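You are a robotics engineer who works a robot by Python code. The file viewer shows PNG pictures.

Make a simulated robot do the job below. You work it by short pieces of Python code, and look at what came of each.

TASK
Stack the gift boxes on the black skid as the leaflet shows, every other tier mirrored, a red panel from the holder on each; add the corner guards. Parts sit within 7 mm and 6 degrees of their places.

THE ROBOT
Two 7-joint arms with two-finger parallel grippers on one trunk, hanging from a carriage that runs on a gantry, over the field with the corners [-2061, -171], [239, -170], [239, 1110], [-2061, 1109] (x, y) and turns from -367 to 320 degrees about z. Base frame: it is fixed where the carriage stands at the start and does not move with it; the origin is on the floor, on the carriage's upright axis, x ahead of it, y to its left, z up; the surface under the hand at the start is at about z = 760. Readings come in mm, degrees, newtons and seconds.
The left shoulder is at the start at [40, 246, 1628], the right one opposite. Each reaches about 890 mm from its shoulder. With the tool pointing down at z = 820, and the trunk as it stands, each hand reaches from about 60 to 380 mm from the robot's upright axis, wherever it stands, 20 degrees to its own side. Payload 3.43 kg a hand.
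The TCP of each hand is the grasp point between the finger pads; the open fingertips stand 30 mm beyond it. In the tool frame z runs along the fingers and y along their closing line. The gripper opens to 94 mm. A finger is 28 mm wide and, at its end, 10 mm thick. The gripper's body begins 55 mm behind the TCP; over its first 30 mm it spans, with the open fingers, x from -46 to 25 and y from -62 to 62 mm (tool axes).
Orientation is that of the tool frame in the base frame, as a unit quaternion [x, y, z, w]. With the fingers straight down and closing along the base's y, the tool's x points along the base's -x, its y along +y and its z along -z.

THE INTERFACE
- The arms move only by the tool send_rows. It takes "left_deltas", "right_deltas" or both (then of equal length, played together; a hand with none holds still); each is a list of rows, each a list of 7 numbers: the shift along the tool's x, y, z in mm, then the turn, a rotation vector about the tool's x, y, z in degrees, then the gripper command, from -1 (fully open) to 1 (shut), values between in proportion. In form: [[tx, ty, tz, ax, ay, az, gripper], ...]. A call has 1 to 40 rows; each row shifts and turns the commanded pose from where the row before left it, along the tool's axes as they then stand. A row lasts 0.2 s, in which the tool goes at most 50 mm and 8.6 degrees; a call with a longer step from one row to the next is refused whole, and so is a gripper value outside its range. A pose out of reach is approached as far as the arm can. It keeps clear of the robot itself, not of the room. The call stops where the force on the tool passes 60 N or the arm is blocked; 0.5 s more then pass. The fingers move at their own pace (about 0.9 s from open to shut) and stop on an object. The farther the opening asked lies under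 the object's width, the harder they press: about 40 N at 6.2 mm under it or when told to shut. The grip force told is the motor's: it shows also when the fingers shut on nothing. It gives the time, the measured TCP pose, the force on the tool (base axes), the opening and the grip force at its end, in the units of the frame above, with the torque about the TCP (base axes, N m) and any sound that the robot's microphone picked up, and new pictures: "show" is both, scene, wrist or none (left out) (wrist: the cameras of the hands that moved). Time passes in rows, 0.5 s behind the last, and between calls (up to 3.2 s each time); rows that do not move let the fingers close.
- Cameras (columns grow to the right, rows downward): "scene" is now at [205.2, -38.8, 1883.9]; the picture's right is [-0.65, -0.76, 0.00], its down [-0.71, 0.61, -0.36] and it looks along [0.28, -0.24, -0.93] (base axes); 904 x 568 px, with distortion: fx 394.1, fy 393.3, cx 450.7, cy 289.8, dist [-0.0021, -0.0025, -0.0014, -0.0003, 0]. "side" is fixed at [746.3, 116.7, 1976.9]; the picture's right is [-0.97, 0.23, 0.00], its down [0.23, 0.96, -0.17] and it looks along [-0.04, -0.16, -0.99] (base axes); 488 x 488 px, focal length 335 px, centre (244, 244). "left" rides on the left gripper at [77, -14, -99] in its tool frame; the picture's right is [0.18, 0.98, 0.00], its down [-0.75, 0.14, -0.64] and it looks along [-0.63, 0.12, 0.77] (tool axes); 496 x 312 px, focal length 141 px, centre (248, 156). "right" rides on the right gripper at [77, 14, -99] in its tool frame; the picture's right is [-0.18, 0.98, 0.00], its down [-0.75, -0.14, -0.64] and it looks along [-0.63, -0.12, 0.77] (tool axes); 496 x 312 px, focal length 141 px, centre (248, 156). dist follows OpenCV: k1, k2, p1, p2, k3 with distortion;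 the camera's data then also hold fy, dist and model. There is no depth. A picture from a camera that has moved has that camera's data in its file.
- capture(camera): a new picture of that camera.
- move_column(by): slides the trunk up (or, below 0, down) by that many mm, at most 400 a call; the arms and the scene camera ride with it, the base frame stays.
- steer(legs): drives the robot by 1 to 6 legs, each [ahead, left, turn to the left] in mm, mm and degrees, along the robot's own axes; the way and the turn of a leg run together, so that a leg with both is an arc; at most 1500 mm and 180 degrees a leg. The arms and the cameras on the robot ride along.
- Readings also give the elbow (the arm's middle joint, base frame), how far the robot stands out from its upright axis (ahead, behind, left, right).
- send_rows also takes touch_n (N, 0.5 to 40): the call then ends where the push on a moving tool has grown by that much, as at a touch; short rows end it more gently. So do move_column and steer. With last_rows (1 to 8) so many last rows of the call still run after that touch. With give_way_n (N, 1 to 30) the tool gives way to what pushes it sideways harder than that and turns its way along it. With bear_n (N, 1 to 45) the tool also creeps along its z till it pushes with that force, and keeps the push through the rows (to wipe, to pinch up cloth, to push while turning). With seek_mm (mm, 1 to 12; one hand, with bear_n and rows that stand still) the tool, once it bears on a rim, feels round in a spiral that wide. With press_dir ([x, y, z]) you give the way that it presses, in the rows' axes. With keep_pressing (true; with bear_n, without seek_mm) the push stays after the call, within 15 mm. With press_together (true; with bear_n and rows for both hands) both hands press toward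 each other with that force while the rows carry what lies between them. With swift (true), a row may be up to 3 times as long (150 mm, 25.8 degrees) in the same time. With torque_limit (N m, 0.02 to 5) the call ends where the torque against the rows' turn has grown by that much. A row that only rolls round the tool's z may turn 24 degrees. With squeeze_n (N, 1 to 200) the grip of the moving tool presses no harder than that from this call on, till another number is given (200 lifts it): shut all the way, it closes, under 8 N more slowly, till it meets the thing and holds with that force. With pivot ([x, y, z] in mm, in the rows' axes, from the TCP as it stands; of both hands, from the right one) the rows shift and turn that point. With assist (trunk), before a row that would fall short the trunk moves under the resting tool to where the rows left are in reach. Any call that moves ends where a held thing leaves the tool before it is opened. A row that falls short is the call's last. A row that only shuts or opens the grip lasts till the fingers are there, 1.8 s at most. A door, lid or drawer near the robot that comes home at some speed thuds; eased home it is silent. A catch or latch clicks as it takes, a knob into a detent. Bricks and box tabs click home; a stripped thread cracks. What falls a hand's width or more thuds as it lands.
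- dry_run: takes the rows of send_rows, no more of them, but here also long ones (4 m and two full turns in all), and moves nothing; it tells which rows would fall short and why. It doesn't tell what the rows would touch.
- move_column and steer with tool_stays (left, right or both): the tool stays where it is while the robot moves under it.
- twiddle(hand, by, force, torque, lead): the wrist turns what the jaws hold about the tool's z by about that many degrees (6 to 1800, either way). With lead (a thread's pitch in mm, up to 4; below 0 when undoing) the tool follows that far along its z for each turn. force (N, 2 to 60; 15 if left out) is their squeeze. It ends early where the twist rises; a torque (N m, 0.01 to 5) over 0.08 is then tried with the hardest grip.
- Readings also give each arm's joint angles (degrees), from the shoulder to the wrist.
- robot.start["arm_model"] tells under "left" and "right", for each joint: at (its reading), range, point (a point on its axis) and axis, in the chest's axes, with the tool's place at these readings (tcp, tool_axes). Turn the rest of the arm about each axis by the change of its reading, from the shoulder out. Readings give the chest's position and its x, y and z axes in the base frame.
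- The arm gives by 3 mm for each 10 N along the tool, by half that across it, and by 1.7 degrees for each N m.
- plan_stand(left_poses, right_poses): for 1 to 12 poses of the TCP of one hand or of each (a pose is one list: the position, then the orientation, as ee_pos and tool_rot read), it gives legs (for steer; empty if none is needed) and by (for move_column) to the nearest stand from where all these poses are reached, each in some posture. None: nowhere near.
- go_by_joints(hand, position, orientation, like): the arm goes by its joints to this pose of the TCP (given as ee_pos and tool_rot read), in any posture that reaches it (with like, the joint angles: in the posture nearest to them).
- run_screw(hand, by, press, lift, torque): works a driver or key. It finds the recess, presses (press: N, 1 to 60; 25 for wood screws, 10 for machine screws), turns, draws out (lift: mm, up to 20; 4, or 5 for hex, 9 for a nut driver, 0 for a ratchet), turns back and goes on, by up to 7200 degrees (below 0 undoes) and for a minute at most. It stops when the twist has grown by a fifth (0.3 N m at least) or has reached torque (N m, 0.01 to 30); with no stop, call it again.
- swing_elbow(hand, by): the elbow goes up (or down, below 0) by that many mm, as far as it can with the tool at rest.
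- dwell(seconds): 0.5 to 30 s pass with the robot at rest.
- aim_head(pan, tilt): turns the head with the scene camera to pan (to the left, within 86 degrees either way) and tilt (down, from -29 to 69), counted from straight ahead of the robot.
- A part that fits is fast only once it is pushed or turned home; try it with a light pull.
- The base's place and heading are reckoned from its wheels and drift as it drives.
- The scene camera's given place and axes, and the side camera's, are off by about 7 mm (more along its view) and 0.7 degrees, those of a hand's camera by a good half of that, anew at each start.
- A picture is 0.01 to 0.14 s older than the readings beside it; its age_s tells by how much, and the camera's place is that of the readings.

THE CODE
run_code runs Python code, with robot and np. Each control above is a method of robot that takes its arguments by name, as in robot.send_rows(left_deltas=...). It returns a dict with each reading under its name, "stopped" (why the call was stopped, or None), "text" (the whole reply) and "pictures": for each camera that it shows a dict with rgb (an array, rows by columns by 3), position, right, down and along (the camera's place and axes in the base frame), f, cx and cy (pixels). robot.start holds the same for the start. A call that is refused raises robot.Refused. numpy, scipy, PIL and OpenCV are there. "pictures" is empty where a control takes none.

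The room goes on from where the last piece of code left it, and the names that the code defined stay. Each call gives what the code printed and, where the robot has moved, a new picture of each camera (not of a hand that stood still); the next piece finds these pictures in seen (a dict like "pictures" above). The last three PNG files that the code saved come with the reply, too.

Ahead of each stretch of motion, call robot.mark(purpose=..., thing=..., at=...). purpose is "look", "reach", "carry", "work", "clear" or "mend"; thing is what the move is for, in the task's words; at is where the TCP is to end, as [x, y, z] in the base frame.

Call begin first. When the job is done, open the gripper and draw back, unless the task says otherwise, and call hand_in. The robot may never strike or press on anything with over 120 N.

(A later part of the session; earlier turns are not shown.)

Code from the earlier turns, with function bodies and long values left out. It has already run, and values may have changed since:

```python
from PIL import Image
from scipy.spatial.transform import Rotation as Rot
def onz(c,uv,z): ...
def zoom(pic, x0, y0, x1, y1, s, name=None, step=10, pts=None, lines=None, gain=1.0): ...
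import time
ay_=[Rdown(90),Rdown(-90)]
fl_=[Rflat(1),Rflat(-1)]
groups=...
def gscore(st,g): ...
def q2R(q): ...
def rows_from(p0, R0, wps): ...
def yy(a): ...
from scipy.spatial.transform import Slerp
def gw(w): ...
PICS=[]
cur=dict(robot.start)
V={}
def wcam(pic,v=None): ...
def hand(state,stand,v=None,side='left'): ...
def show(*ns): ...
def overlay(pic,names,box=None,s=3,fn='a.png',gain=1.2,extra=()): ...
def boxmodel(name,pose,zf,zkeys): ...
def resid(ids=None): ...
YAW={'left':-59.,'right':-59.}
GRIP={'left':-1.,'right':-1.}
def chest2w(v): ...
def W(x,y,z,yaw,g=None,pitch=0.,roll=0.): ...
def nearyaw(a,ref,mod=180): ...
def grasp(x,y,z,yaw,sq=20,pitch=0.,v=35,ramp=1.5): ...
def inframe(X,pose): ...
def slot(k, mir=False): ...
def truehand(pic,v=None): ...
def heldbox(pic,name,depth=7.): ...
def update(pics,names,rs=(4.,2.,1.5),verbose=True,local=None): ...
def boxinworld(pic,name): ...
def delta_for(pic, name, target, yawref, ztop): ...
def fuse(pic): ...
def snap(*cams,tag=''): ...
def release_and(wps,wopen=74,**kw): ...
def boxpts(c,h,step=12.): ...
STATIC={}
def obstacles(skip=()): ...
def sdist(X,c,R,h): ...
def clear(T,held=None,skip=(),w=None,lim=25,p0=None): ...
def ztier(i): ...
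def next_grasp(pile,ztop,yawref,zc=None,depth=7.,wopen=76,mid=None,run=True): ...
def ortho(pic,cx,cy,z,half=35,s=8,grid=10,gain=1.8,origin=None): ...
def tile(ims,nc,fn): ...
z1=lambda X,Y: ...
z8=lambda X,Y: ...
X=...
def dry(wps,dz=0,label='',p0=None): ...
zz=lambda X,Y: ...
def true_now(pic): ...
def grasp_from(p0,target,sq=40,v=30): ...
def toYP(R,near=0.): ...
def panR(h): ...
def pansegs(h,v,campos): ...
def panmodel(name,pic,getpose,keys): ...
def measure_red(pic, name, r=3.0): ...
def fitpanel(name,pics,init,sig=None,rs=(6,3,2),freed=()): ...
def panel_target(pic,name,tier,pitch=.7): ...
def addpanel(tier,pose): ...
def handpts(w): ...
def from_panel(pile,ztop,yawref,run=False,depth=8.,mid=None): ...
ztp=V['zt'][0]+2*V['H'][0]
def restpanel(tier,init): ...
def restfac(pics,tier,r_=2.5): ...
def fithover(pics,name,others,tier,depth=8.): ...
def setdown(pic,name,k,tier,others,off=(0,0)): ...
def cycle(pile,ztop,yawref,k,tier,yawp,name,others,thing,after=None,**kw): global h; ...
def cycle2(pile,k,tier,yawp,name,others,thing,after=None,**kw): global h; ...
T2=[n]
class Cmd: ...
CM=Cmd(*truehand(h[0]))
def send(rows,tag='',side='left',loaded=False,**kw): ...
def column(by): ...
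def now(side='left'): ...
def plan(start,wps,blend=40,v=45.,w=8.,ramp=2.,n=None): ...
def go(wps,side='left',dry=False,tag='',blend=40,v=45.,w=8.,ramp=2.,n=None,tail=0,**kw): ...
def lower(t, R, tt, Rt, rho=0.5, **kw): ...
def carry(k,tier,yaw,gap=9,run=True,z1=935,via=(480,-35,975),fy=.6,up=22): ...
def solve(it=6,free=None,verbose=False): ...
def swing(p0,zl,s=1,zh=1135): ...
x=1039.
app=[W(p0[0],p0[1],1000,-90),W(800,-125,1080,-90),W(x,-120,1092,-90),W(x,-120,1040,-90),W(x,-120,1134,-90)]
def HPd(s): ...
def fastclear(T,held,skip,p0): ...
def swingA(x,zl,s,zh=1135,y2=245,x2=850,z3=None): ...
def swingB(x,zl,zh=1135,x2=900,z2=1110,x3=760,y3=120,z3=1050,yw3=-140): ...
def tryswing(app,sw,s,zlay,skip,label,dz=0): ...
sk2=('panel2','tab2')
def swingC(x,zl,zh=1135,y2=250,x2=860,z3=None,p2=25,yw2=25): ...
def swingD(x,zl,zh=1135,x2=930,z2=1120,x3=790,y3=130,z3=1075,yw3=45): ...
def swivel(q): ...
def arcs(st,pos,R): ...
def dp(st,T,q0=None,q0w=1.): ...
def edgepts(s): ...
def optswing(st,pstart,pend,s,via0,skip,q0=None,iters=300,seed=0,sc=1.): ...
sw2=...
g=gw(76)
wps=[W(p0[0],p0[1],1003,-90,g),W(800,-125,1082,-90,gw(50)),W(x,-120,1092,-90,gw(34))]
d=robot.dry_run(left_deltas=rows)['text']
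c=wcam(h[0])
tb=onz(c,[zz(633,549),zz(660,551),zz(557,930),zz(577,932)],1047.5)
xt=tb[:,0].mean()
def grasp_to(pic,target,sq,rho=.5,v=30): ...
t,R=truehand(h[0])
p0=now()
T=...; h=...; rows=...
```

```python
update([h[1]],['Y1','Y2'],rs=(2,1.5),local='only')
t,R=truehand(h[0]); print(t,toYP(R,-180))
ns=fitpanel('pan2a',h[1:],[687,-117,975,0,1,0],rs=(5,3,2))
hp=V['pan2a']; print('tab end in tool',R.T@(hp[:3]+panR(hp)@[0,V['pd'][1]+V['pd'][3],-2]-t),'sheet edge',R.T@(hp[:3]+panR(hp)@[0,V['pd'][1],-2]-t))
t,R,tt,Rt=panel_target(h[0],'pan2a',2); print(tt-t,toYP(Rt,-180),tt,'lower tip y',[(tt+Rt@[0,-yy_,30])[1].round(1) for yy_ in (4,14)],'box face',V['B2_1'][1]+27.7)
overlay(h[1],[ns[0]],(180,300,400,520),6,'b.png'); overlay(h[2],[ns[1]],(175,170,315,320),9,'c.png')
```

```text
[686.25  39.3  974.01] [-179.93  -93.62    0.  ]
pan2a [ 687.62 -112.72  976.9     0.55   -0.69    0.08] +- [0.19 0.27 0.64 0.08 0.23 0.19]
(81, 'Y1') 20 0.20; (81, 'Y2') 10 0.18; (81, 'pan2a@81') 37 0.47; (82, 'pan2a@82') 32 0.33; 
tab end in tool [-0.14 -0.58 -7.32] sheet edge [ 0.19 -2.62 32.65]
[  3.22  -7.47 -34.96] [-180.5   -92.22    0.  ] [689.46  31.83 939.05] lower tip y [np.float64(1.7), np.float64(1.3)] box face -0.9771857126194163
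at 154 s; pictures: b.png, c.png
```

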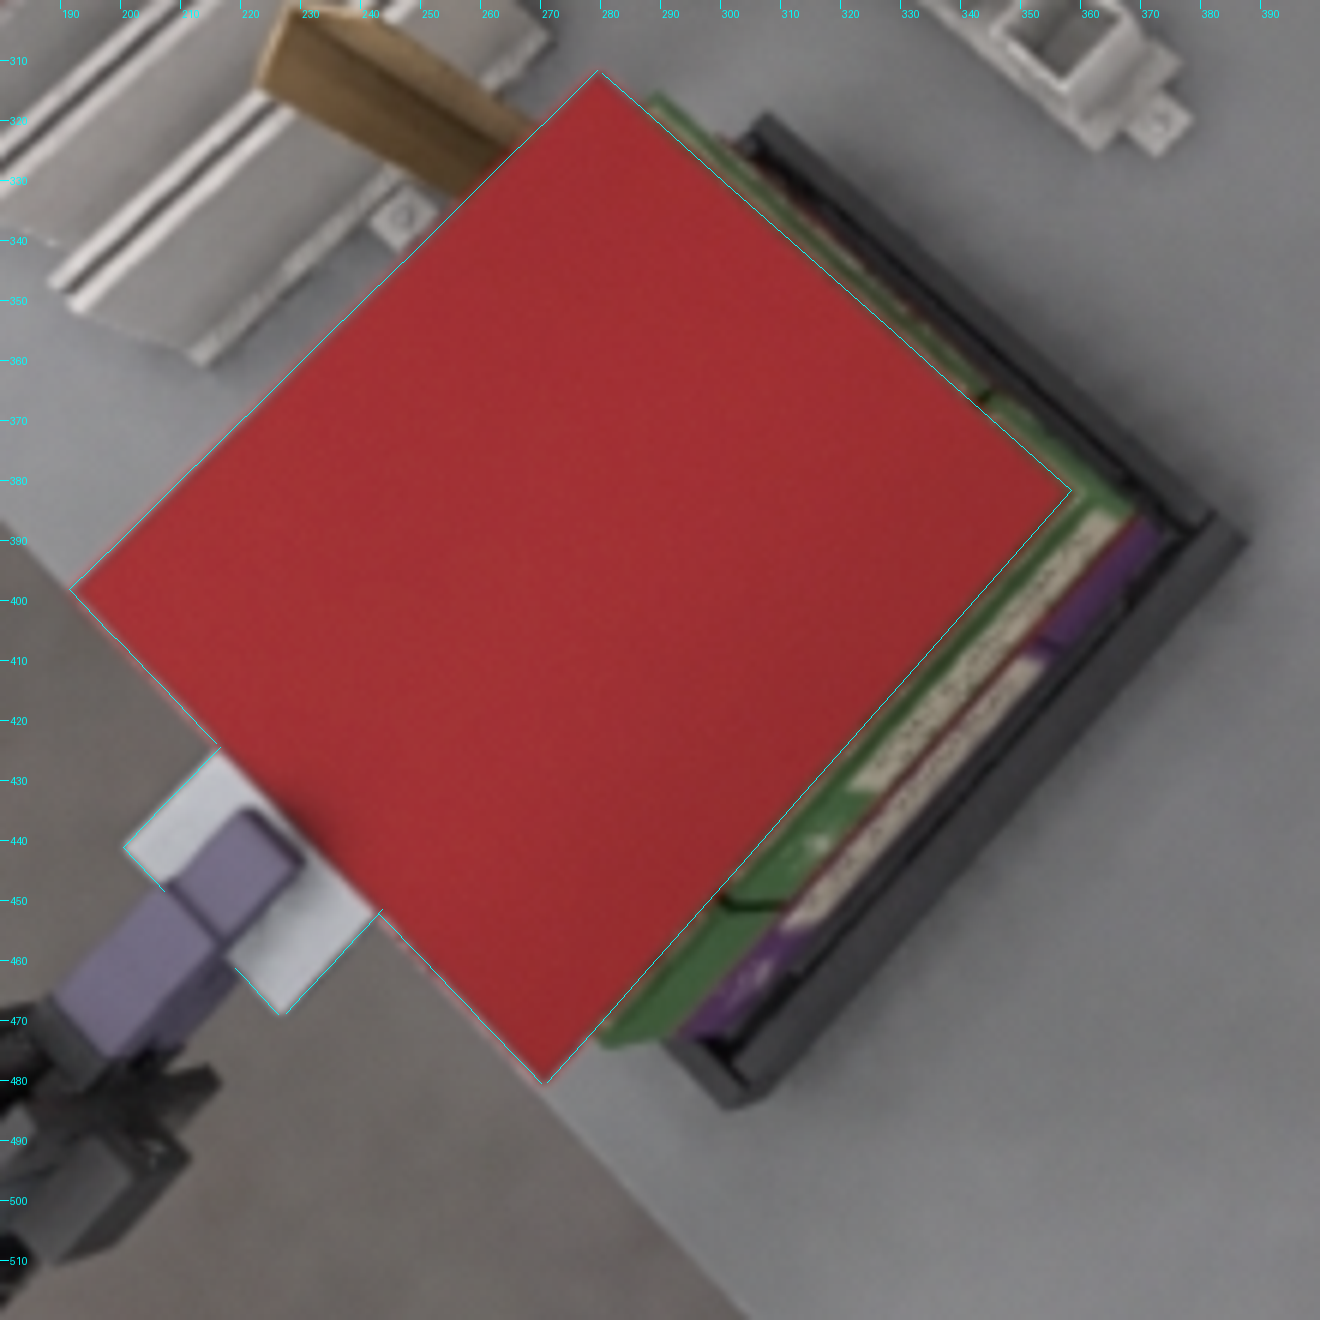

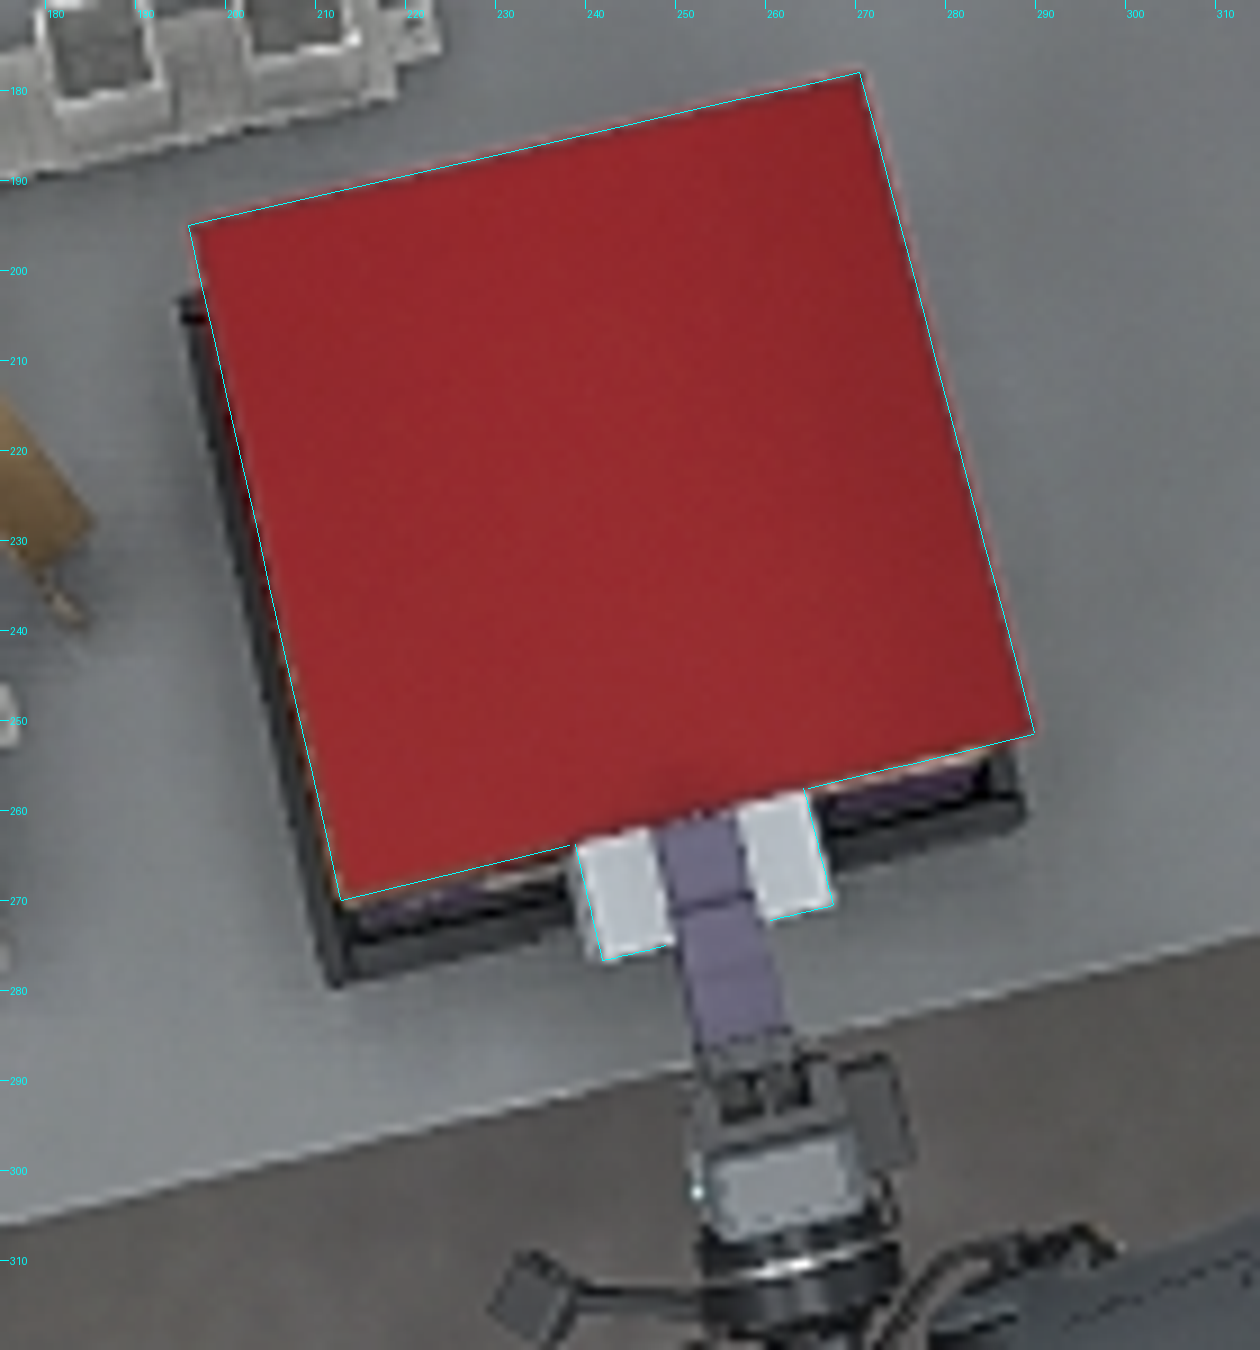

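```python
def moveby(t,R,tt,Rt,n,tag,rho=1.,**kw):
    t2=t*rho+CM.t*(1-rho); sl=Slerp([0,1],Rot.from_matrix([R,Rt])); u=np.cumsum(np.sin(np.pi*(np.arange(n)+.5)/n)); u/=u[-1]
    return send(rows_from(t2,R,[(t2+(tt-t2)*a,sl([min(a,1.)]).as_matrix()[0],GRIP['left']) for a in u]),tag,**kw)
moveby(t,R,tt+[0,.3,13],Rt,4,'hover2',loaded=True)
h=snap('left','scene','side',tag='panel2 hover'); update([h[1]],['Y1','Y2'],rs=(2,1.5),local='only')
ns=fitpanel('pan2b',h[1:],[*V['sk'][:2],951,0,.7,0],rs=(4,2,2))
t,R,tt,Rt=panel_target(h[0],'pan2b',2); print(tt-t,toYP(Rt,-180),tt)
if np.abs(tt-t)[:2].max()<3.5:
    lower(t,R,tt+[0,.3,0],Rt,rho=1.,touch=4,slow=6,over=7,first=6,tag='lay2')
    h=snap('left','scene','side',tag='panel2 down'); update([h[1]],['Y1','Y2'],rs=(2,1.5),local='only')
    ns=fitpanel('pan2c',h[1:],[*V['sk'][:2],ztier(2)+4,0,0,0],rs=(3,2,2)); print(V['sk'],ztier(2))
    zoom(h[0],130,0,380,200,6,'a.png',gain=1.4)
```

```text
t 156.0 stop: None | pos [690.9  29.2 952.1] ypr [179.59 -92.84   0.  ] w 9.3 gf 40.0 F [0.5, 0.1, -2.3] T [0.46, 0.03, -0.01] 
   q [-24.1, 26.1, -12.0, 30.6, 54.5, 99.2, -17.3] chest [231.4, -86.6, 1529.3]
   reading - command [ 0.74  0.19 -0.74 -0.23  0.15  0.16]
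pan2b [ 690.53 -122.03  953.7     0.08    0.28    0.19] +- [0.19 0.3  0.66 0.08 0.25 0.2 ]
(84, 'Y1') 20 0.17; (84, 'Y2') 10 0.18; (84, 'pan2b@84') 37 0.49; (85, 'pan2b@85') 30 0.28; 
[ -0.92   1.81 -14.34] [-180.51  -92.4     0.  ] [689.09  31.39 937.95]
t 158.5 stop: stopped in row 10 (left hand): the force on the tool changed by as much as was asked; the commanded pose now lies on the row's line, as far along as the tool got | pos [690.5  32.2 937.7] ypr [179.51 -92.75   0.  ] w 9.2 gf 40.1 F [-1.2, -0.3, 0.5] T [0.34, 0.14, -0.04] 
   q [-20.9, 25.7, -12.5, 24.6, 44.4, 101.7, -27.2] chest [231.4, -86.6, 1529.0]
   reading - command [ 1.14  1.    3.34 -0.56  0.26  0.19]
   expected contact z 938.0 now 937.7
pan2c [ 690.51 -118.33  940.16    0.12   -0.91    0.48] +- [0.19 0.3  0.68 0.08 0.25 0.2 ]
(87, 'Y1') 20 0.20; (87, 'Y2') 10 0.20; (87, 'pan2c@87') 37 0.42; (88, 'pan2c@88') 30 0.38; 
[ 689.33 -120.23   -0.02] 933.7854066759353
at 158 s; pictures: scene, left, side, a.png
```

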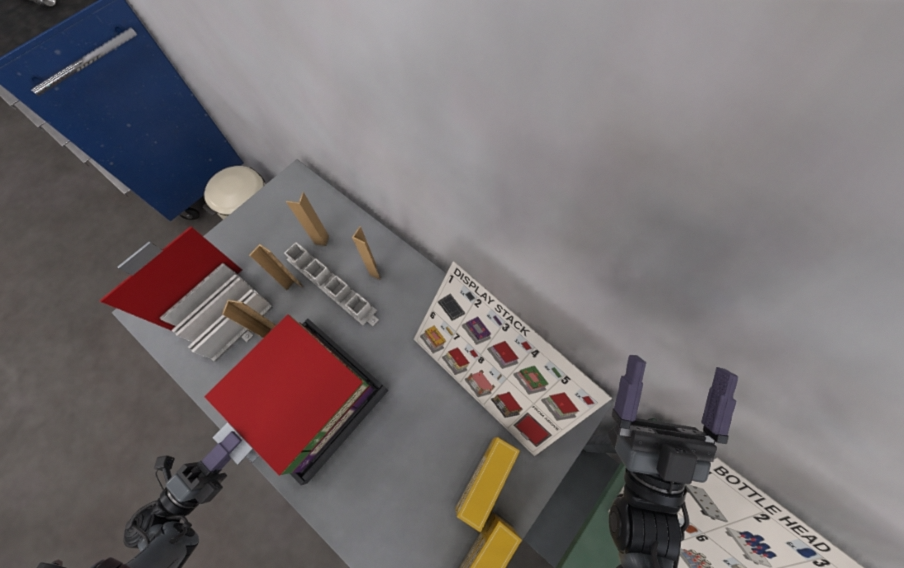

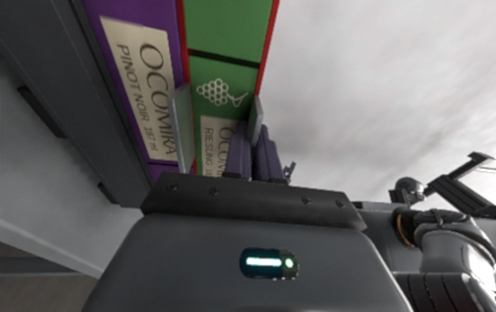

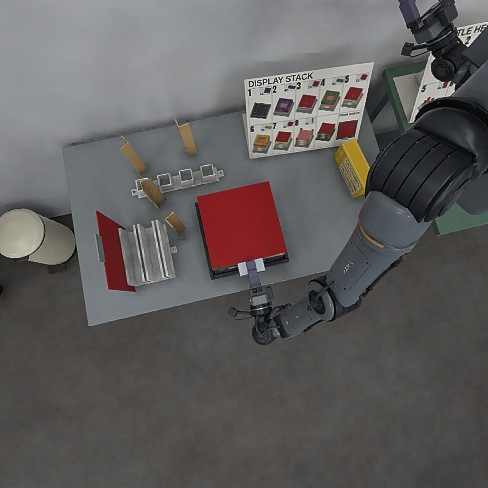

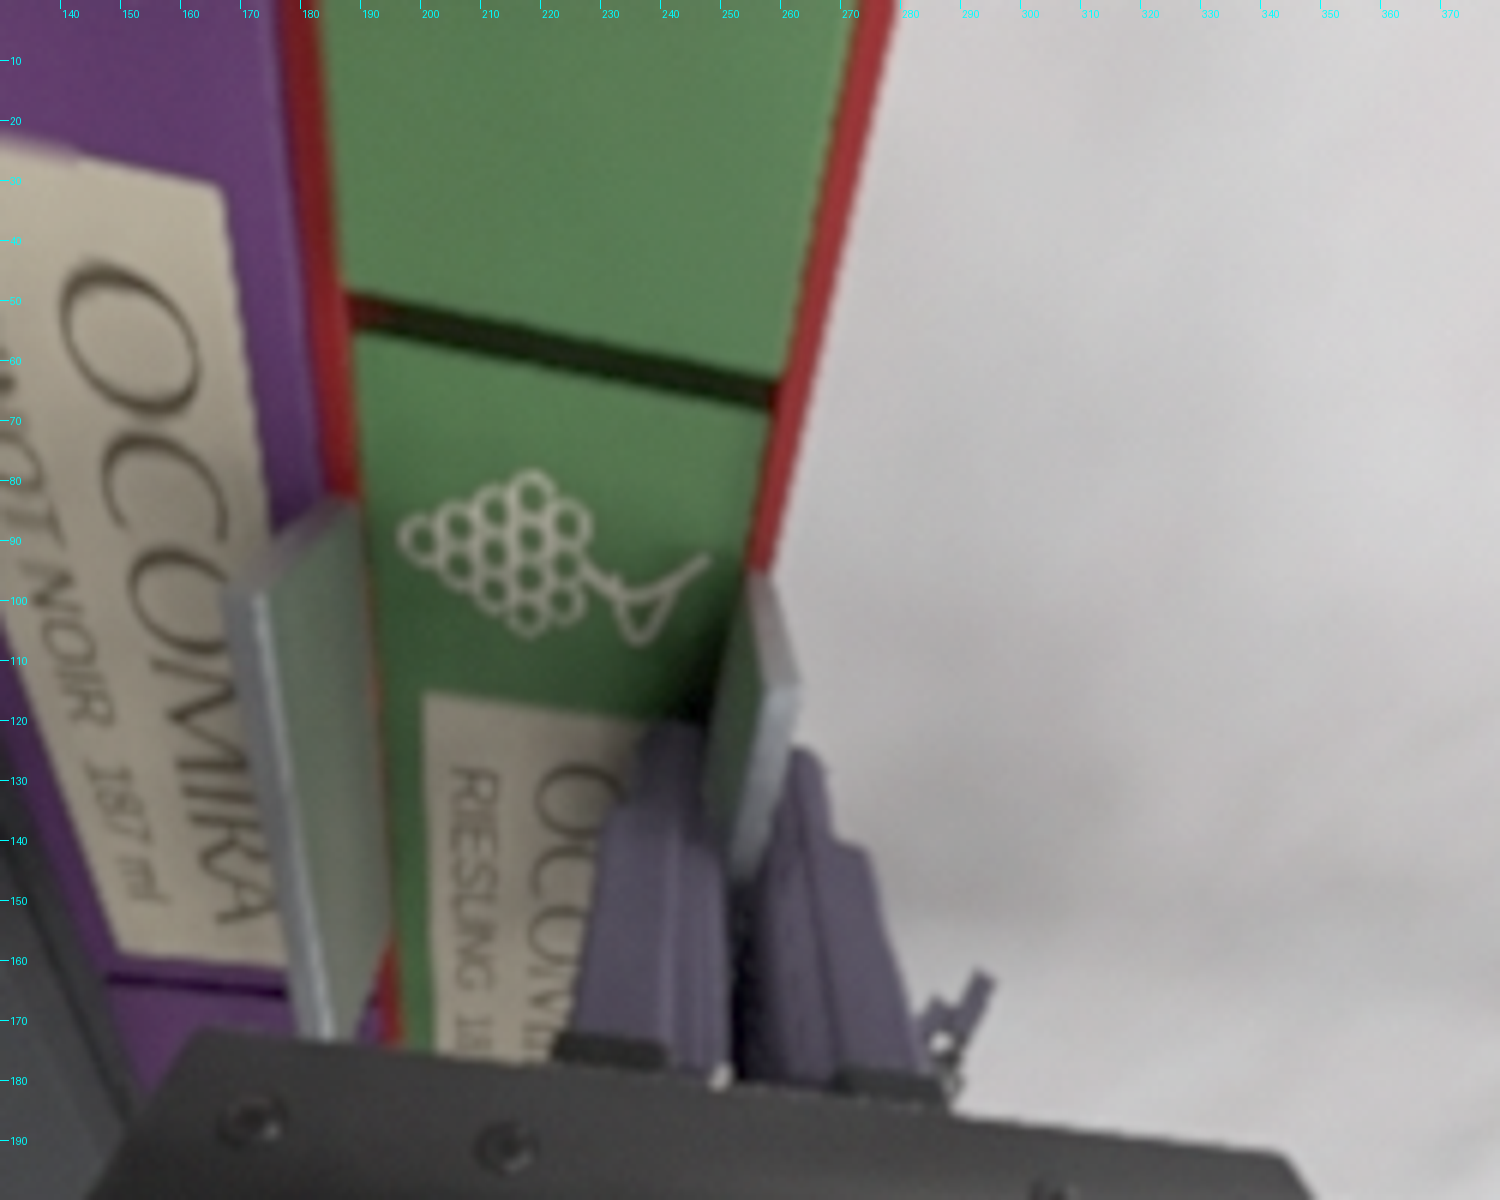

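```python
addpanel(2,V['pan2c']); print(ztier(3),V['Y1'],V['Y2'],cur['chest position'])
zy=ztp-8; zy2=zy-56; z3=ztier(3)-8; zh=z3+66
def seq_pick(pile,z,yaw): 
    x_,y_=V[pile][:2]; return [W(x_,y_,935,yaw),W(x_,y_,z,yaw),W(x_,y_,945,yaw)]
def seq_place(k,yaw,via):
    s=slot(k); return [W(*via,yaw),W(s[0],s[1],zh+15,yaw),W(s[0],s[1],z3,yaw),W(s[0],s[1],z3+62,yaw),W(*via,yaw)]
out=[W(690,92,947,-180,pitch=-79),W(625,95,1025,-195,pitch=-50),W(470,-90,1020,-235,pitch=-10)]
for dz in (-40,-20,0,20):
    print('chest',1529+dz)
    dry(out+seq_pick('Y1',zy,-260.5)+seq_place(0,-270,(470,-220,1050))+seq_pick('Y1',zy2,-260.5)+seq_place(3,-180,(450,-240,1050)),dz,' Y1:')
    dry(out+seq_pick('Y1',zy,-260.5)[:1]+seq_pick('Y2',zy,-267)+seq_place(1,-180,(450,-170,1045))+seq_pick('Y2',zy2,-267)+seq_place(2,-270,(450,-170,1045)),dz,' Y2:')
```

```text
994.3657764174799 [ 233.86 -255.85   99.49] [ 142.32 -124.38   92.87] [231.4, -86.6, 1529.0]
chest 1489
 Y1: every row is in reach
 Y2: left hand would fall short: row 5, 6, 7, 8, 13, 14, 15 (row 5: the arm would meet the robot's body; short by 50.0 mm and 2.0 degrees; another posture of the arm reaches the last pose; with assist the robot looks for a place from which the rows are in reach)
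chest 1509
 Y1: every row is in reach
 Y2: left hand would fall short: row 5, 9, 10, 11, 12, 17, 18, 19, 20 (row 5: the arm would meet the robot's body; short by 30.0 mm and 1.0 degrees; another posture of the arm reaches the last pose; with assist the robot looks for a place from which the rows are in reach)
chest 1529
 Y1: left hand would fall short: row 8, 9, 10, 11 (row 8: the arm would meet the robot's body; short by 281.0 mm and 0.0 degrees; another posture of the arm reaches the last pose; with assist the robot looks for a place from which the rows are in reach)
 Y2: left hand would fall short: row 9, 10, 11, 12, 17, 18, 19, 20 (row 9: the arm would meet the robot's body; short by 52.0 mm and 0.0 degrees; another posture of the arm reaches the last pose; with assist the robot looks for a place from which the rows are in reach)
chest 1549
 Y1: left hand would fall short: row 8, 9, 10, 11 (row 8: the arm would meet the robot's body; short by 255.0 mm and 0.0 degrees; another posture of the arm reaches the last pose; with assist the robot looks for a place from which the rows are in reach)
 Y2: left hand would fall short: row 9, 10, 11, 12, 17, 18, 19, 20 (row 9: the arm would meet the robot's body; short by 70.0 mm and 0.0 degrees; another posture of the arm reaches the last pose; with assist the robot looks for a place from which the rows are in reach)
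at 158 s; pictures: scene, side
```

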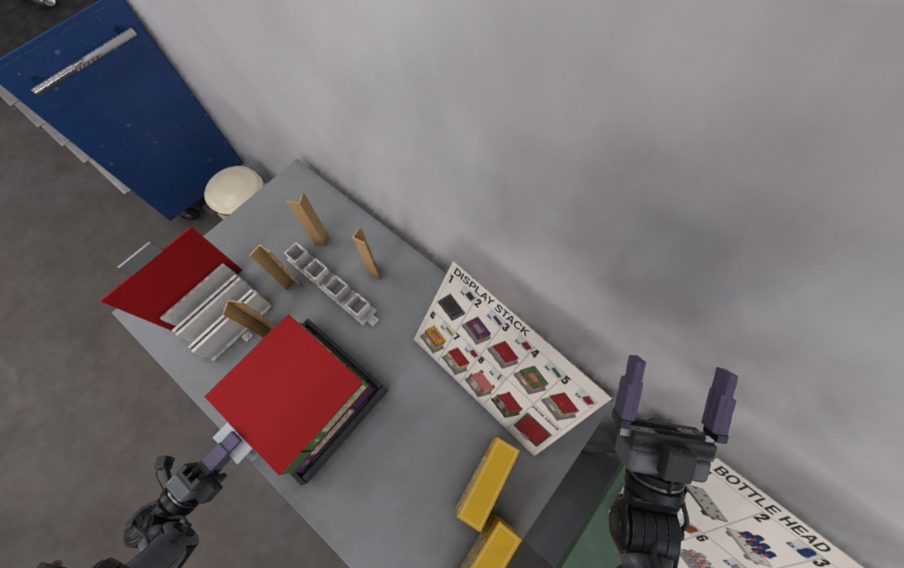

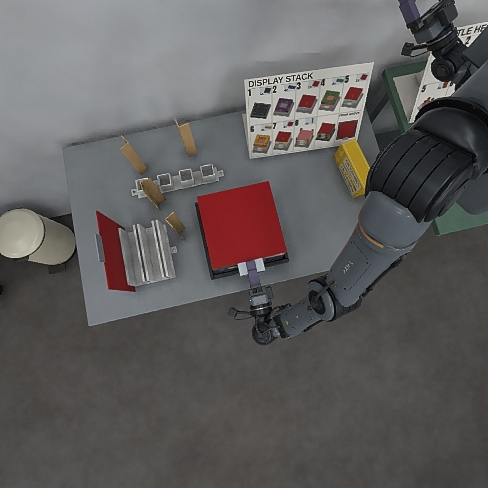

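```python
g=[]
for pl in ('Y1','Y2'):
    x_,y_,a_=V[pl]; g+=[([x_,y_,zy2],yy(a_)),([x_,y_,945],yy(a_))]
for k in range(4):
    s=slot(k); g+=[([s[0],s[1],z3],yy(s[2])),([s[0],s[1],zh+15],yy(s[2]))]
groups['t3']=g[::-1]
groups['p3pick']=[([1103,-120,1040],ay_),([1103,-120,1134],ay_)]
groups['p3lay']=[([689,33,997],fl_),([689,33,1040],fl_),([689,92,1005],fl_)]
t0=time.time(); out_=[]
for x0 in (237,170,100):
  for y0 in (-167,-100,-30):
    for hd_ in (-70,-60,-50,-40,-30,-20):
      for z in (1450,1490,1530,1570):
        out_.append((round(gscore((x0,y0,hd_,z),'t3'),1),x0,y0,hd_,z))
out_.sort(reverse=True); print(out_[:25]); print(time.time()-t0)
Zs=(1400,1440,1480,1520,1560,1600,1628)
for y0 in (-167,-125,-86):
  for hd_ in (-95,-80,-70,-59,-50,-40):
    print('%4d %4d'%(y0,hd_),''.join(' | '+g_+' '+' '.join('%2d'%m if m>0 else ' .' for m in [gscore((237,y0,hd_,z),g_) for z in Zs]) for g_ in ('t3','p3pick','p3lay')))
```

```text
[(np.float64(25.6), 100, -167, -50, 1570), (np.float64(22.9), 100, -167, -50, 1530), (np.float64(22.8), 100, -100, -60, 1530), (np.float64(22.2), 100, -30, -70, 1530), (np.float64(22.0), 100, -100, -60, 1570), (np.float64(21.5), 100, -167, -40, 1530), (np.float64(21.3), 100, -167, -30, 1530), (np.float64(21.0), 100, -100, -50, 1530), (np.float64(21.0), 100, -167, -40, 1570), (np.float64(20.4), 100, -167, -20, 1490), (np.float64(20.1), 100, -167, -70, 1570), (np.float64(19.6), 170, -167, -40, 1530), (np.float64(19.6), 100, -167, -60, 1570), (np.float64(19.5), 100, -100, -70, 1530), (np.float64(19.5), 100, -167, -50, 1490), (np.float64(19.4), 100, -30, -70, 1570), (np.float64(19.2), 170, -167, -30, 1490), (np.float64(18.9), 100, -30, -60, 1490), (np.float64(18.9), 100, -100, -70, 1570), (np.float64(18.5), 170, -167, -50, 1570), (np.float64(18.3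), 100, -100, -40, 1490), (np.float64(18.2), 170, -167, -20, 1490), (np.float64(17.9), 100, -167, -30, 1490), (np.float64(17.8), 100, -167, -70, 1530), (np.float64(17.4), 170, -167, -30, 1530)]
21.71450114250183
-167  -95  | t3  .  .  .  7  2  .  . | p3pick  5 11 19 13  .  .  . | p3lay  .  .  .  .  .  .  .
-167  -80  | t3  .  .  .  3  .  .  . | p3pick 30 24 27 25  7  .  . | p3lay  .  1  2  .  .  .  .
-167  -70  | t3  .  .  .  3  6  .  . | p3pick 19 24 21 23  .  .  . | p3lay  .  0  7  6  .  .  .
-167  -59  | t3  .  .  .  4  8  .  . | p3pick 20 17 20 10  .  .  . | p3lay  .  3  7 14  7  .  .
-167  -50  | t3  .  .  0  6 10  2  . | p3pick 13 17  .  .  .  .  . | p3lay  4  9 13 19 14  .  .
-167  -40  | t3  .  .  4 10  9  1  . | p3pick  .  .  .  .  .  .  . | p3lay 13 18 26 26 19  .  .
-125  -95  | t3  .  .  .  5  4  .  . | p3pick 10 12 16 18  .  .  . | p3lay  .  0  .  .  .  .  .
-125  -80  | t3  .  .  .  1  4  .  . | p3pick 23 26 27 24  9  .  . | p3lay  .  .  6  6  .  .  .
-125  -70  | t3  .  .  .  3  4  .  . | p3pick 18 24 20 22  .  .  . | p3lay  .  .  3 10  7  .  .
-125  -59  | t3  .  .  .  5  5  .  . | p3pick 18 14 20  .  .  .  . | p3lay  0  6  8 14 17  .  .
-125  -50  | t3  .  .  2  8  5  .  . | p3pick 14 14  .  .  .  .  . | p3lay  7 12 15 22 23 10  .
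-125  -40  | t3  .  .  7  8  2  .  . | p3pick  .  .  .  .  .  .  . | p3lay 16 23 29 32 27 15  .
 -86  -95  | t3  .  .  .  3  .  .  . | p3pick 13 15 22 21  .  .  . | p3lay  0  2  4  .  .  .  .
 -86  -80  | t3  .  .  .  2  3  .  . | p3pick 21 25 24 23  7  .  . | p3lay  .  .  1 10  6  .  .
 -86  -70  | t3  .  .  .  3  2  .  . | p3pick 19 22 18 20  .  .  . | p3lay  .  3  5 10 17  .  .
 -86  -59  | t3  .  .  0  7  2  .  . | p3pick 12 16 16  .  .  .  . | p3lay  4  7 13 16 23 16  .
 -86  -50  | t3  .  .  4  5  .  .  . | p3pick 14  .  .  .  .  .  . | p3lay  9 14 20 24 29 22  .
 -86  -40  | t3  1  5  6  1  .  .  . | p3pick  .  .  .  .  .  .  . | p3lay 19 26 33 39 33 25  .
at 158 s; pictures: none, as the robot has not moved
```

```python
def sh(wps,dx,dy=0): return [[w_[0]-dx,w_[1]-dy]+list(w_[2:]) for w_ in wps]
for dx,dy in ((-135,0),(-135,-25),(-160,-15)):
  for dz in (0,20):
    print(dx,dy,'chest',1529+dz)
    o2=[W(690,92,947,-180,pitch=-79),W(625,95,1025,-195,pitch=-50),W(500,-90,1010,-235,pitch=-10)]
    o2=[[w_[0],w_[1],w_[2]+dz]+w_[3:] for w_ in o2]
    dry(o2+sh(seq_pick('Y1',zy,-260.5)+seq_place(0,-270,(470,-220,1050))+seq_pick('Y1',zy2,-260.5)+seq_place(3,-180,(450,-240,1050)),dx,dy),dz,' Y1:')
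    dry(o2+sh(seq_pick('Y1',zy,-260.5)[:1]+seq_place(3,-180,(450,-240,1050))+seq_pick('Y2',zy,-267)+seq_place(1,-180,(450,-170,1045))+seq_pick('Y2',zy2,-267)+seq_place(2,-270,(450,-170,1045)),dx,dy),dz,' Y2:')
t,R=hand(cur,1,side='right'); X=handpts(94)*[1,-1,1]@R.T+t; print('right hand lowest',X[X[:,2].argmin()],'min y',X[:,1].min(),cur['right_elbow'])
print(np.linalg.norm(X+[-135,0,0]-[3,-516,1111],axis=1).min())
```

```text
-135 0 chest 1529
 Y1: every row is in reach
Traceback (most recent call last):
  File "code74", line 9, in <module>
    dry(o2+sh(seq_pick('Y1',zy,-260.5)[:1]+seq_place(3,-180,(450,-240,1050))+seq_pick('Y2',zy,-267)+seq_place(1,-180,(450,-170,1045))+seq_pick('Y2',zy2,-267)+seq_place(2,-270,(450,-170,1045)),dx,dy),dz,' Y2:')
    ~~~^^^^^^^^^^^^^^^^^^^^^^^^^^^^^^^^^^^^^^^^^^^^^^^^^^^^^^^^^^^^^^^^^^^^^^^^^^^^^^^^^^^^^^^^^^^^^^^^^^^^^^^^^^^^^^^^^^^^^^^^^^^^^^^^^^^^^^^^^^^^^^^^^^^^^^^^^^^^^^^^^^^^^^^^^^^^^^^^^^^^^^^^^^^^^^^^^^^^^^^^^^
  File "code41", line 5, in dry
    d=robot.dry_run(left_deltas=rows)['text']; print(label,d); return 'every row' in d
      ~~~~~~~~~~~~~^^^^^^^^^^^^^^^^^^
Refused: row 22 goes too far
at 158 s; pictures: scene, side
```

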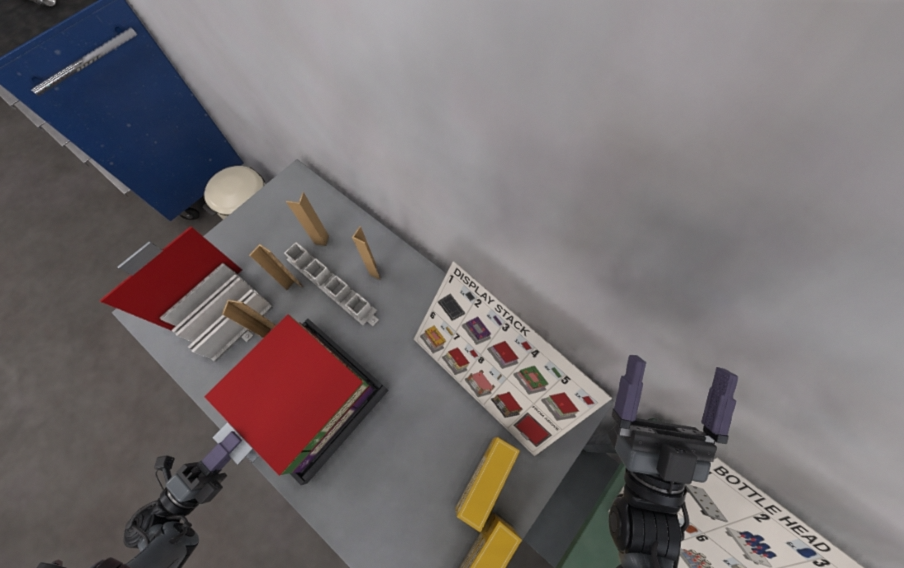

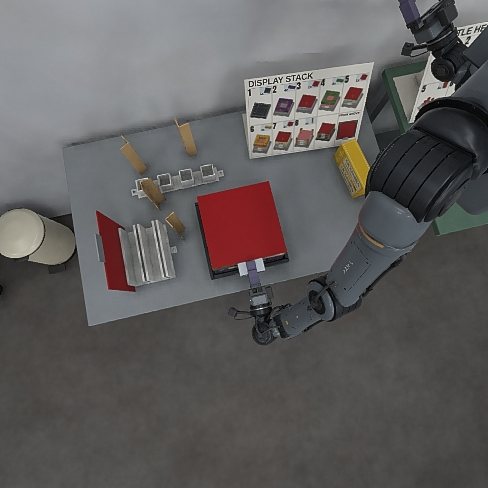

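```python
for dx,dy in ((-135,0),(-160,-15)):
    dz=0; print(dx,dy,'chest',1529+dz)
    o2=[W(690,92,947,-180,pitch=-79),W(625,95,1025,-195,pitch=-50),W(500,-90,1010,-235,pitch=-10)]
    dry(o2+sh(seq_pick('Y1',zy,-260.5)+seq_place(0,-270,(470,-220,1050))+seq_pick('Y1',zy2,-260.5)+seq_place(3,-180,(450,-240,1050)),dx,dy),dz,' Y1:')
    dry(o2+sh(seq_pick('Y2',zy,-267)+seq_place(1,-180,(450,-170,1045))+seq_pick('Y2',zy2,-267)+seq_place(2,-270,(450,-170,1045)),dx,dy),dz,' Y2:')
t,R=hand(cur,1,side='right'); X=handpts(94)*[1,-1,1]@R.T+t; print('right hand lowest',X[X[:,2].argmin()],'min y',X[:,1].min(),cur['right_elbow'])
print(np.linalg.norm(X+[-135,0,0]-[3,-516,1111],axis=1).min())
```

```text
-135 0 chest 1529
 Y1: every row is in reach
 Y2: left hand would fall short: row 15, 16, 17, 18, 19 (row 15: the arm would meet the robot's body; short by 60.0 mm and 0.0 degrees; another posture of the arm reaches the last pose; with assist the robot looks for a place from which the rows are in reach)
-160 -15 chest 1529
 Y1: every row is in reach
 Y2: left hand would fall short: row 11, 15, 16, 17, 18, 19 (row 11: the arm would meet the robot's body; short by 141.0 mm and 0.0 degrees; another posture of the arm reaches the last pose; with assist the robot looks for a place from which the rows are in reach)
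right hand lowest [ 129.27 -297.26 1155.92] min y -540.8597062373279 [-85.9, -36.8, 1291.7]
89.35218761414313
at 158 s; pictures: scene, side
```

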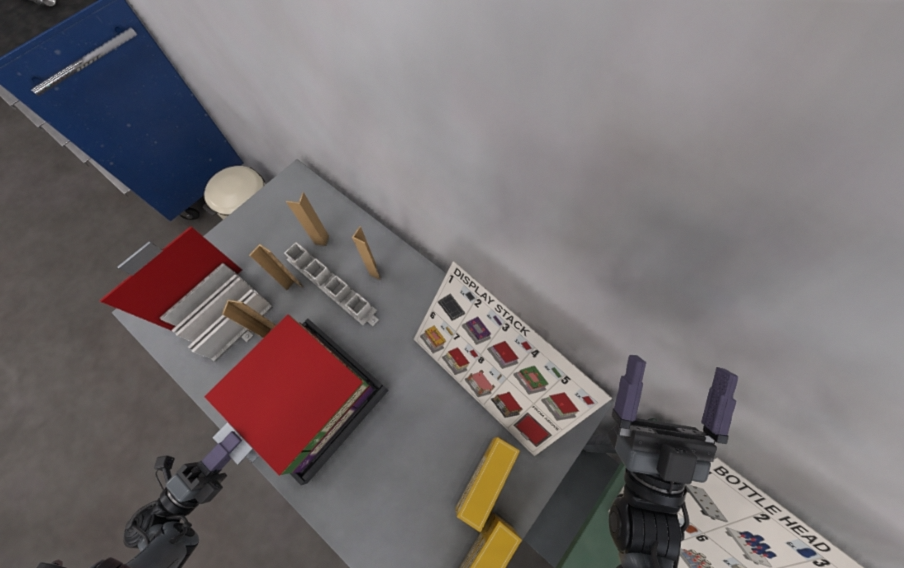

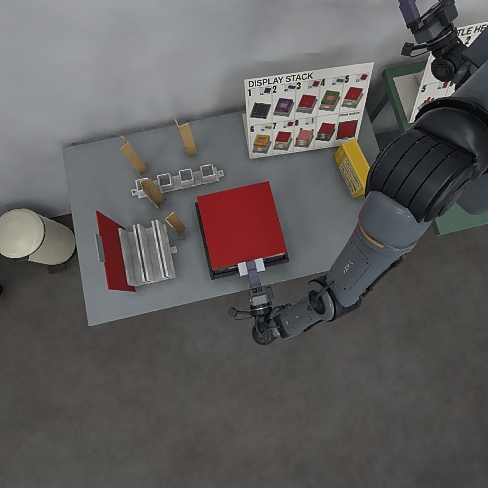

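```python
import inspect
ps=snap('left','scene','side',tag='before release 2')
Image.fromarray(ps[1]['rgb']).resize((1356,852),Image.BICUBIC).save('a.png')
Image.fromarray(ps[2]['rgb']).resize((976,976),Image.BICUBIC).save('b.png')
Image.fromarray(ps[0]['rgb']).resize((992,624),Image.BICUBIC).save('c.png')
print(cur['text'])
```

```text
time_s: 158.5
left_ee_pos: [690.5, 32.2, 937.7]
left_tool_rot: [0.69, -0.003, -0.003, 0.724]
left_ft_force: [-1.2, -0.3, 0.5]
left_ft_torque: [0.34, 0.14, -0.04]
left_width: 9.2
left_gripper_force: 40.1
left_joint angles: [-20.9, 25.7, -12.5, 24.6, 44.4, 101.7, -27.2]
left_elbow: [543.6, 151.1, 1229.1]
right_ee_pos: [178.0, -483.2, 1317.1]
right_tool_rot: [0.245, 0.438, -0.427, 0.753]
right_ft_force: [0.7, -0.4, -0.2]
right_ft_torque: [0.03, 0.0, 0.02]
right_width: 93.8
right_gripper_force: 0.1
right_joint angles: [-51.6, 0.4, 0.8, 135.2, 0.4, 36.2, 0.8]
right_elbow: [-85.9, -36.8, 1291.7]
left joints allow a turn about the tool's z of: [110.0, -240.0]
trunk travel left (down, up): [-682.0, 99.0]
robot x, y, heading: [227.9, -84.7, -58.7]
stands out: [347.0, 273.0, 617.0, 314.0]
chest position: [231.4, -86.6, 1529.0]
chest axes: [[0.516, -0.8566, 0.0], [0.8566, 0.516, -0.0001], [0.0001, 0.0, 1.0]]
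head pan, tilt: [8.1, 68.8]
stopped in row 10 (left hand): the force on the tool changed by as much as was asked; the commanded pose now lies on the row's line, as far along as the tool got
at 158 s; pictures: a.png, b.png, c.png
```

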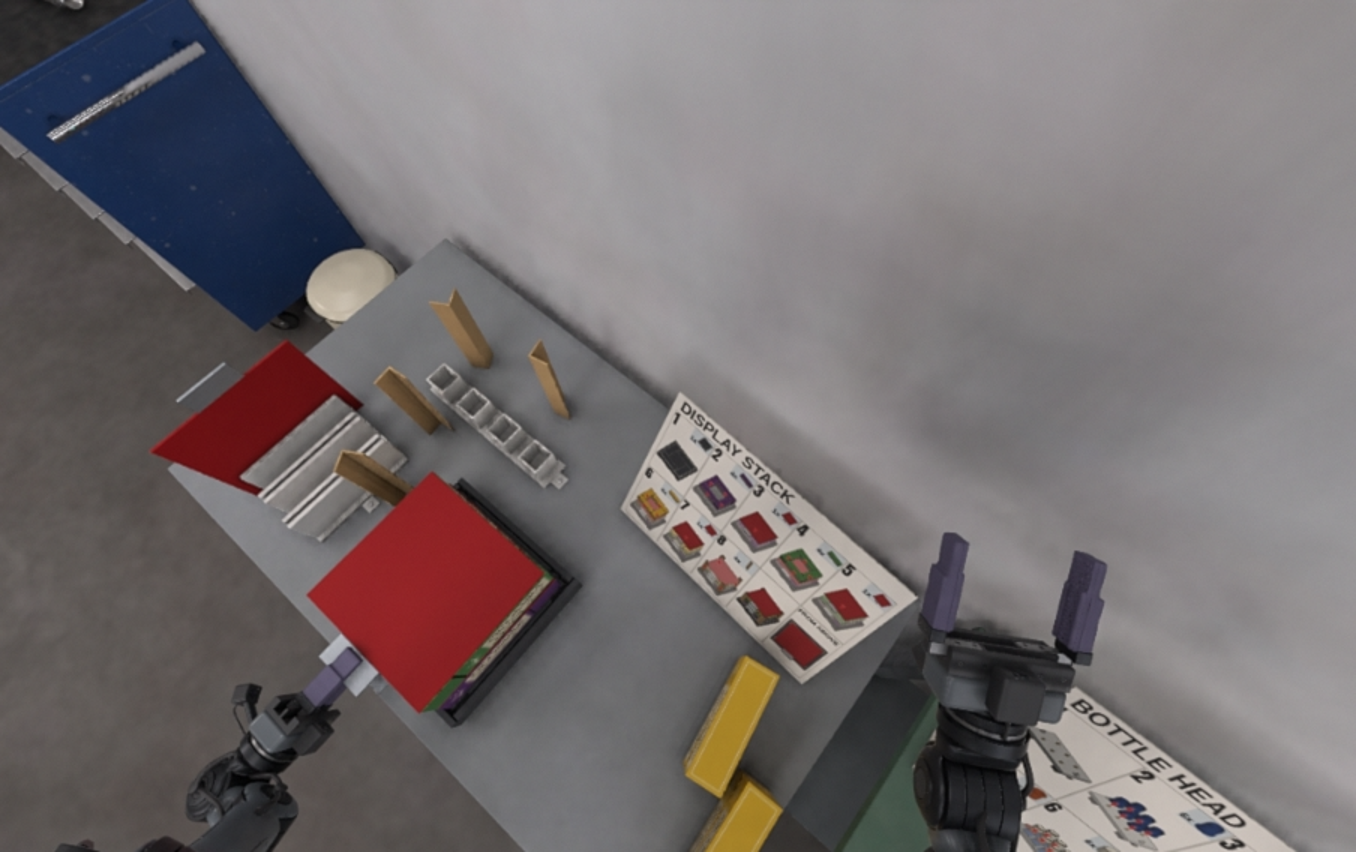

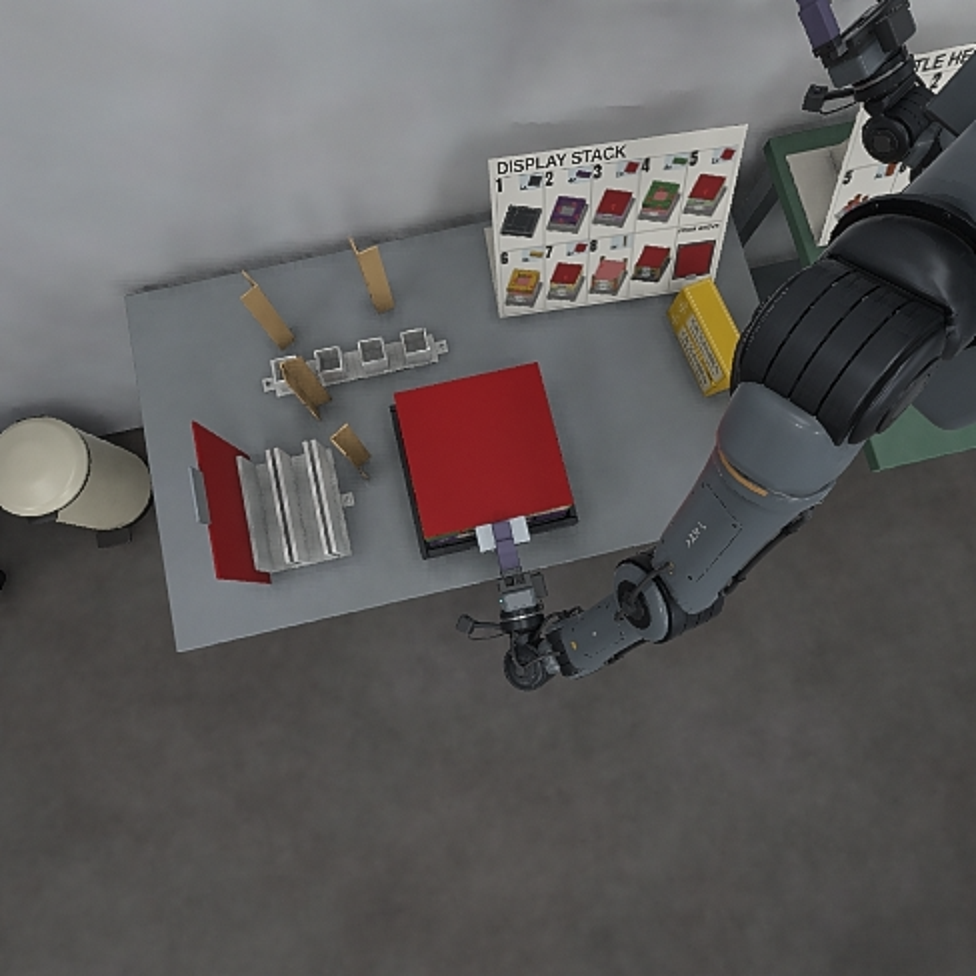

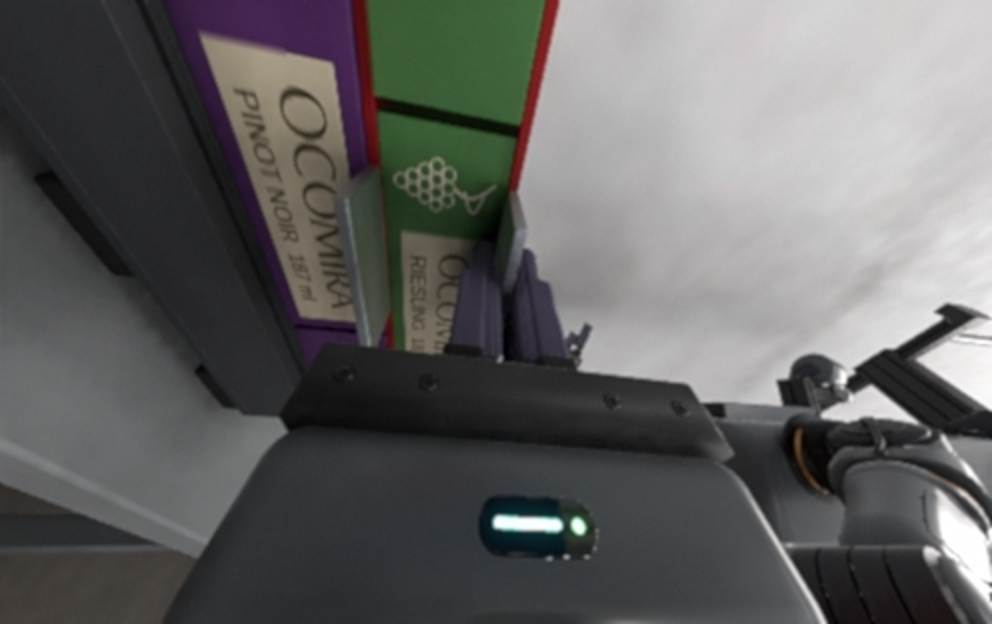

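```python
restpanel(2,V['pan2c']); print(V['R2'],ztp,zy,zy2,z3,zh,V['Y1'],V['Y2'])
ret=[W(690,92,947,-180,gw(44),pitch=-79),W(625,95,1025,-195,gw(60),pitch=-50),W(500,-90,1010,-235,gw(76),pitch=-10)]
for dx,dy in ((-135,0),(-150,0),(-170,0)):
  for via in ((450,-170,1045),(430,-120,1040),(480,-200,1045)):
    for k,yp in ((2,-270),(1,-180)):
        wps=ret+sh([W(234,-256,940,-260)]+seq_pick('Y2',zy2,-267)+seq_place(k,yp,via),dx,dy)
        dry(wps,label=str((dx,via,k)))
lf=[p for p in PICS if p['cam']=='scene'] if isinstance(PICS,list) else None
print(type(PICS),len(PICS))
zoom(ps[1],400,250,620,465,5,'a.png',step=0)
```

```text
[ 690.51 -118.33    0.12] 870.944728430871 862.944728430871 806.944728430871 986.3657764174799 1052.36577641748 [ 233.86 -255.85   99.49] [ 142.32 -124.38   92.87]
(-135, (450, -170, 1045), 2) every row is in reach
(-135, (450, -170, 1045), 1) every row is in reach
(-135, (430, -120, 1040), 2) every row is in reach
(-135, (430, -120, 1040), 1) every row is in reach
(-135, (480, -200, 1045), 2) every row is in reach
(-135, (480, -200, 1045), 1) every row is in reach
(-150, (450, -170, 1045), 2) every row is in reach
(-150, (450, -170, 1045), 1) every row is in reach
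(-150, (430, -120, 1040), 2) every row is in reach
(-150, (430, -120, 1040), 1) every row is in reach
(-150, (480, -200, 1045), 2) every row is in reach
(-150, (480, -200, 1045), 1) every row is in reach
(-170, (450, -170, 1045), 2) every row is in reach
(-170, (450, -170, 1045), 1) every row is in reach
(-170, (430, -120, 1040), 2) every row is in reach
(-170, (430, -120, 1040), 1) every row is in reach
(-170, (480, -200, 1045), 2) every row is in reach
(-170, (480, -200, 1045), 1) every row is in reach
<class 'list'> 92
at 158 s; pictures: scene, side, a.png
```

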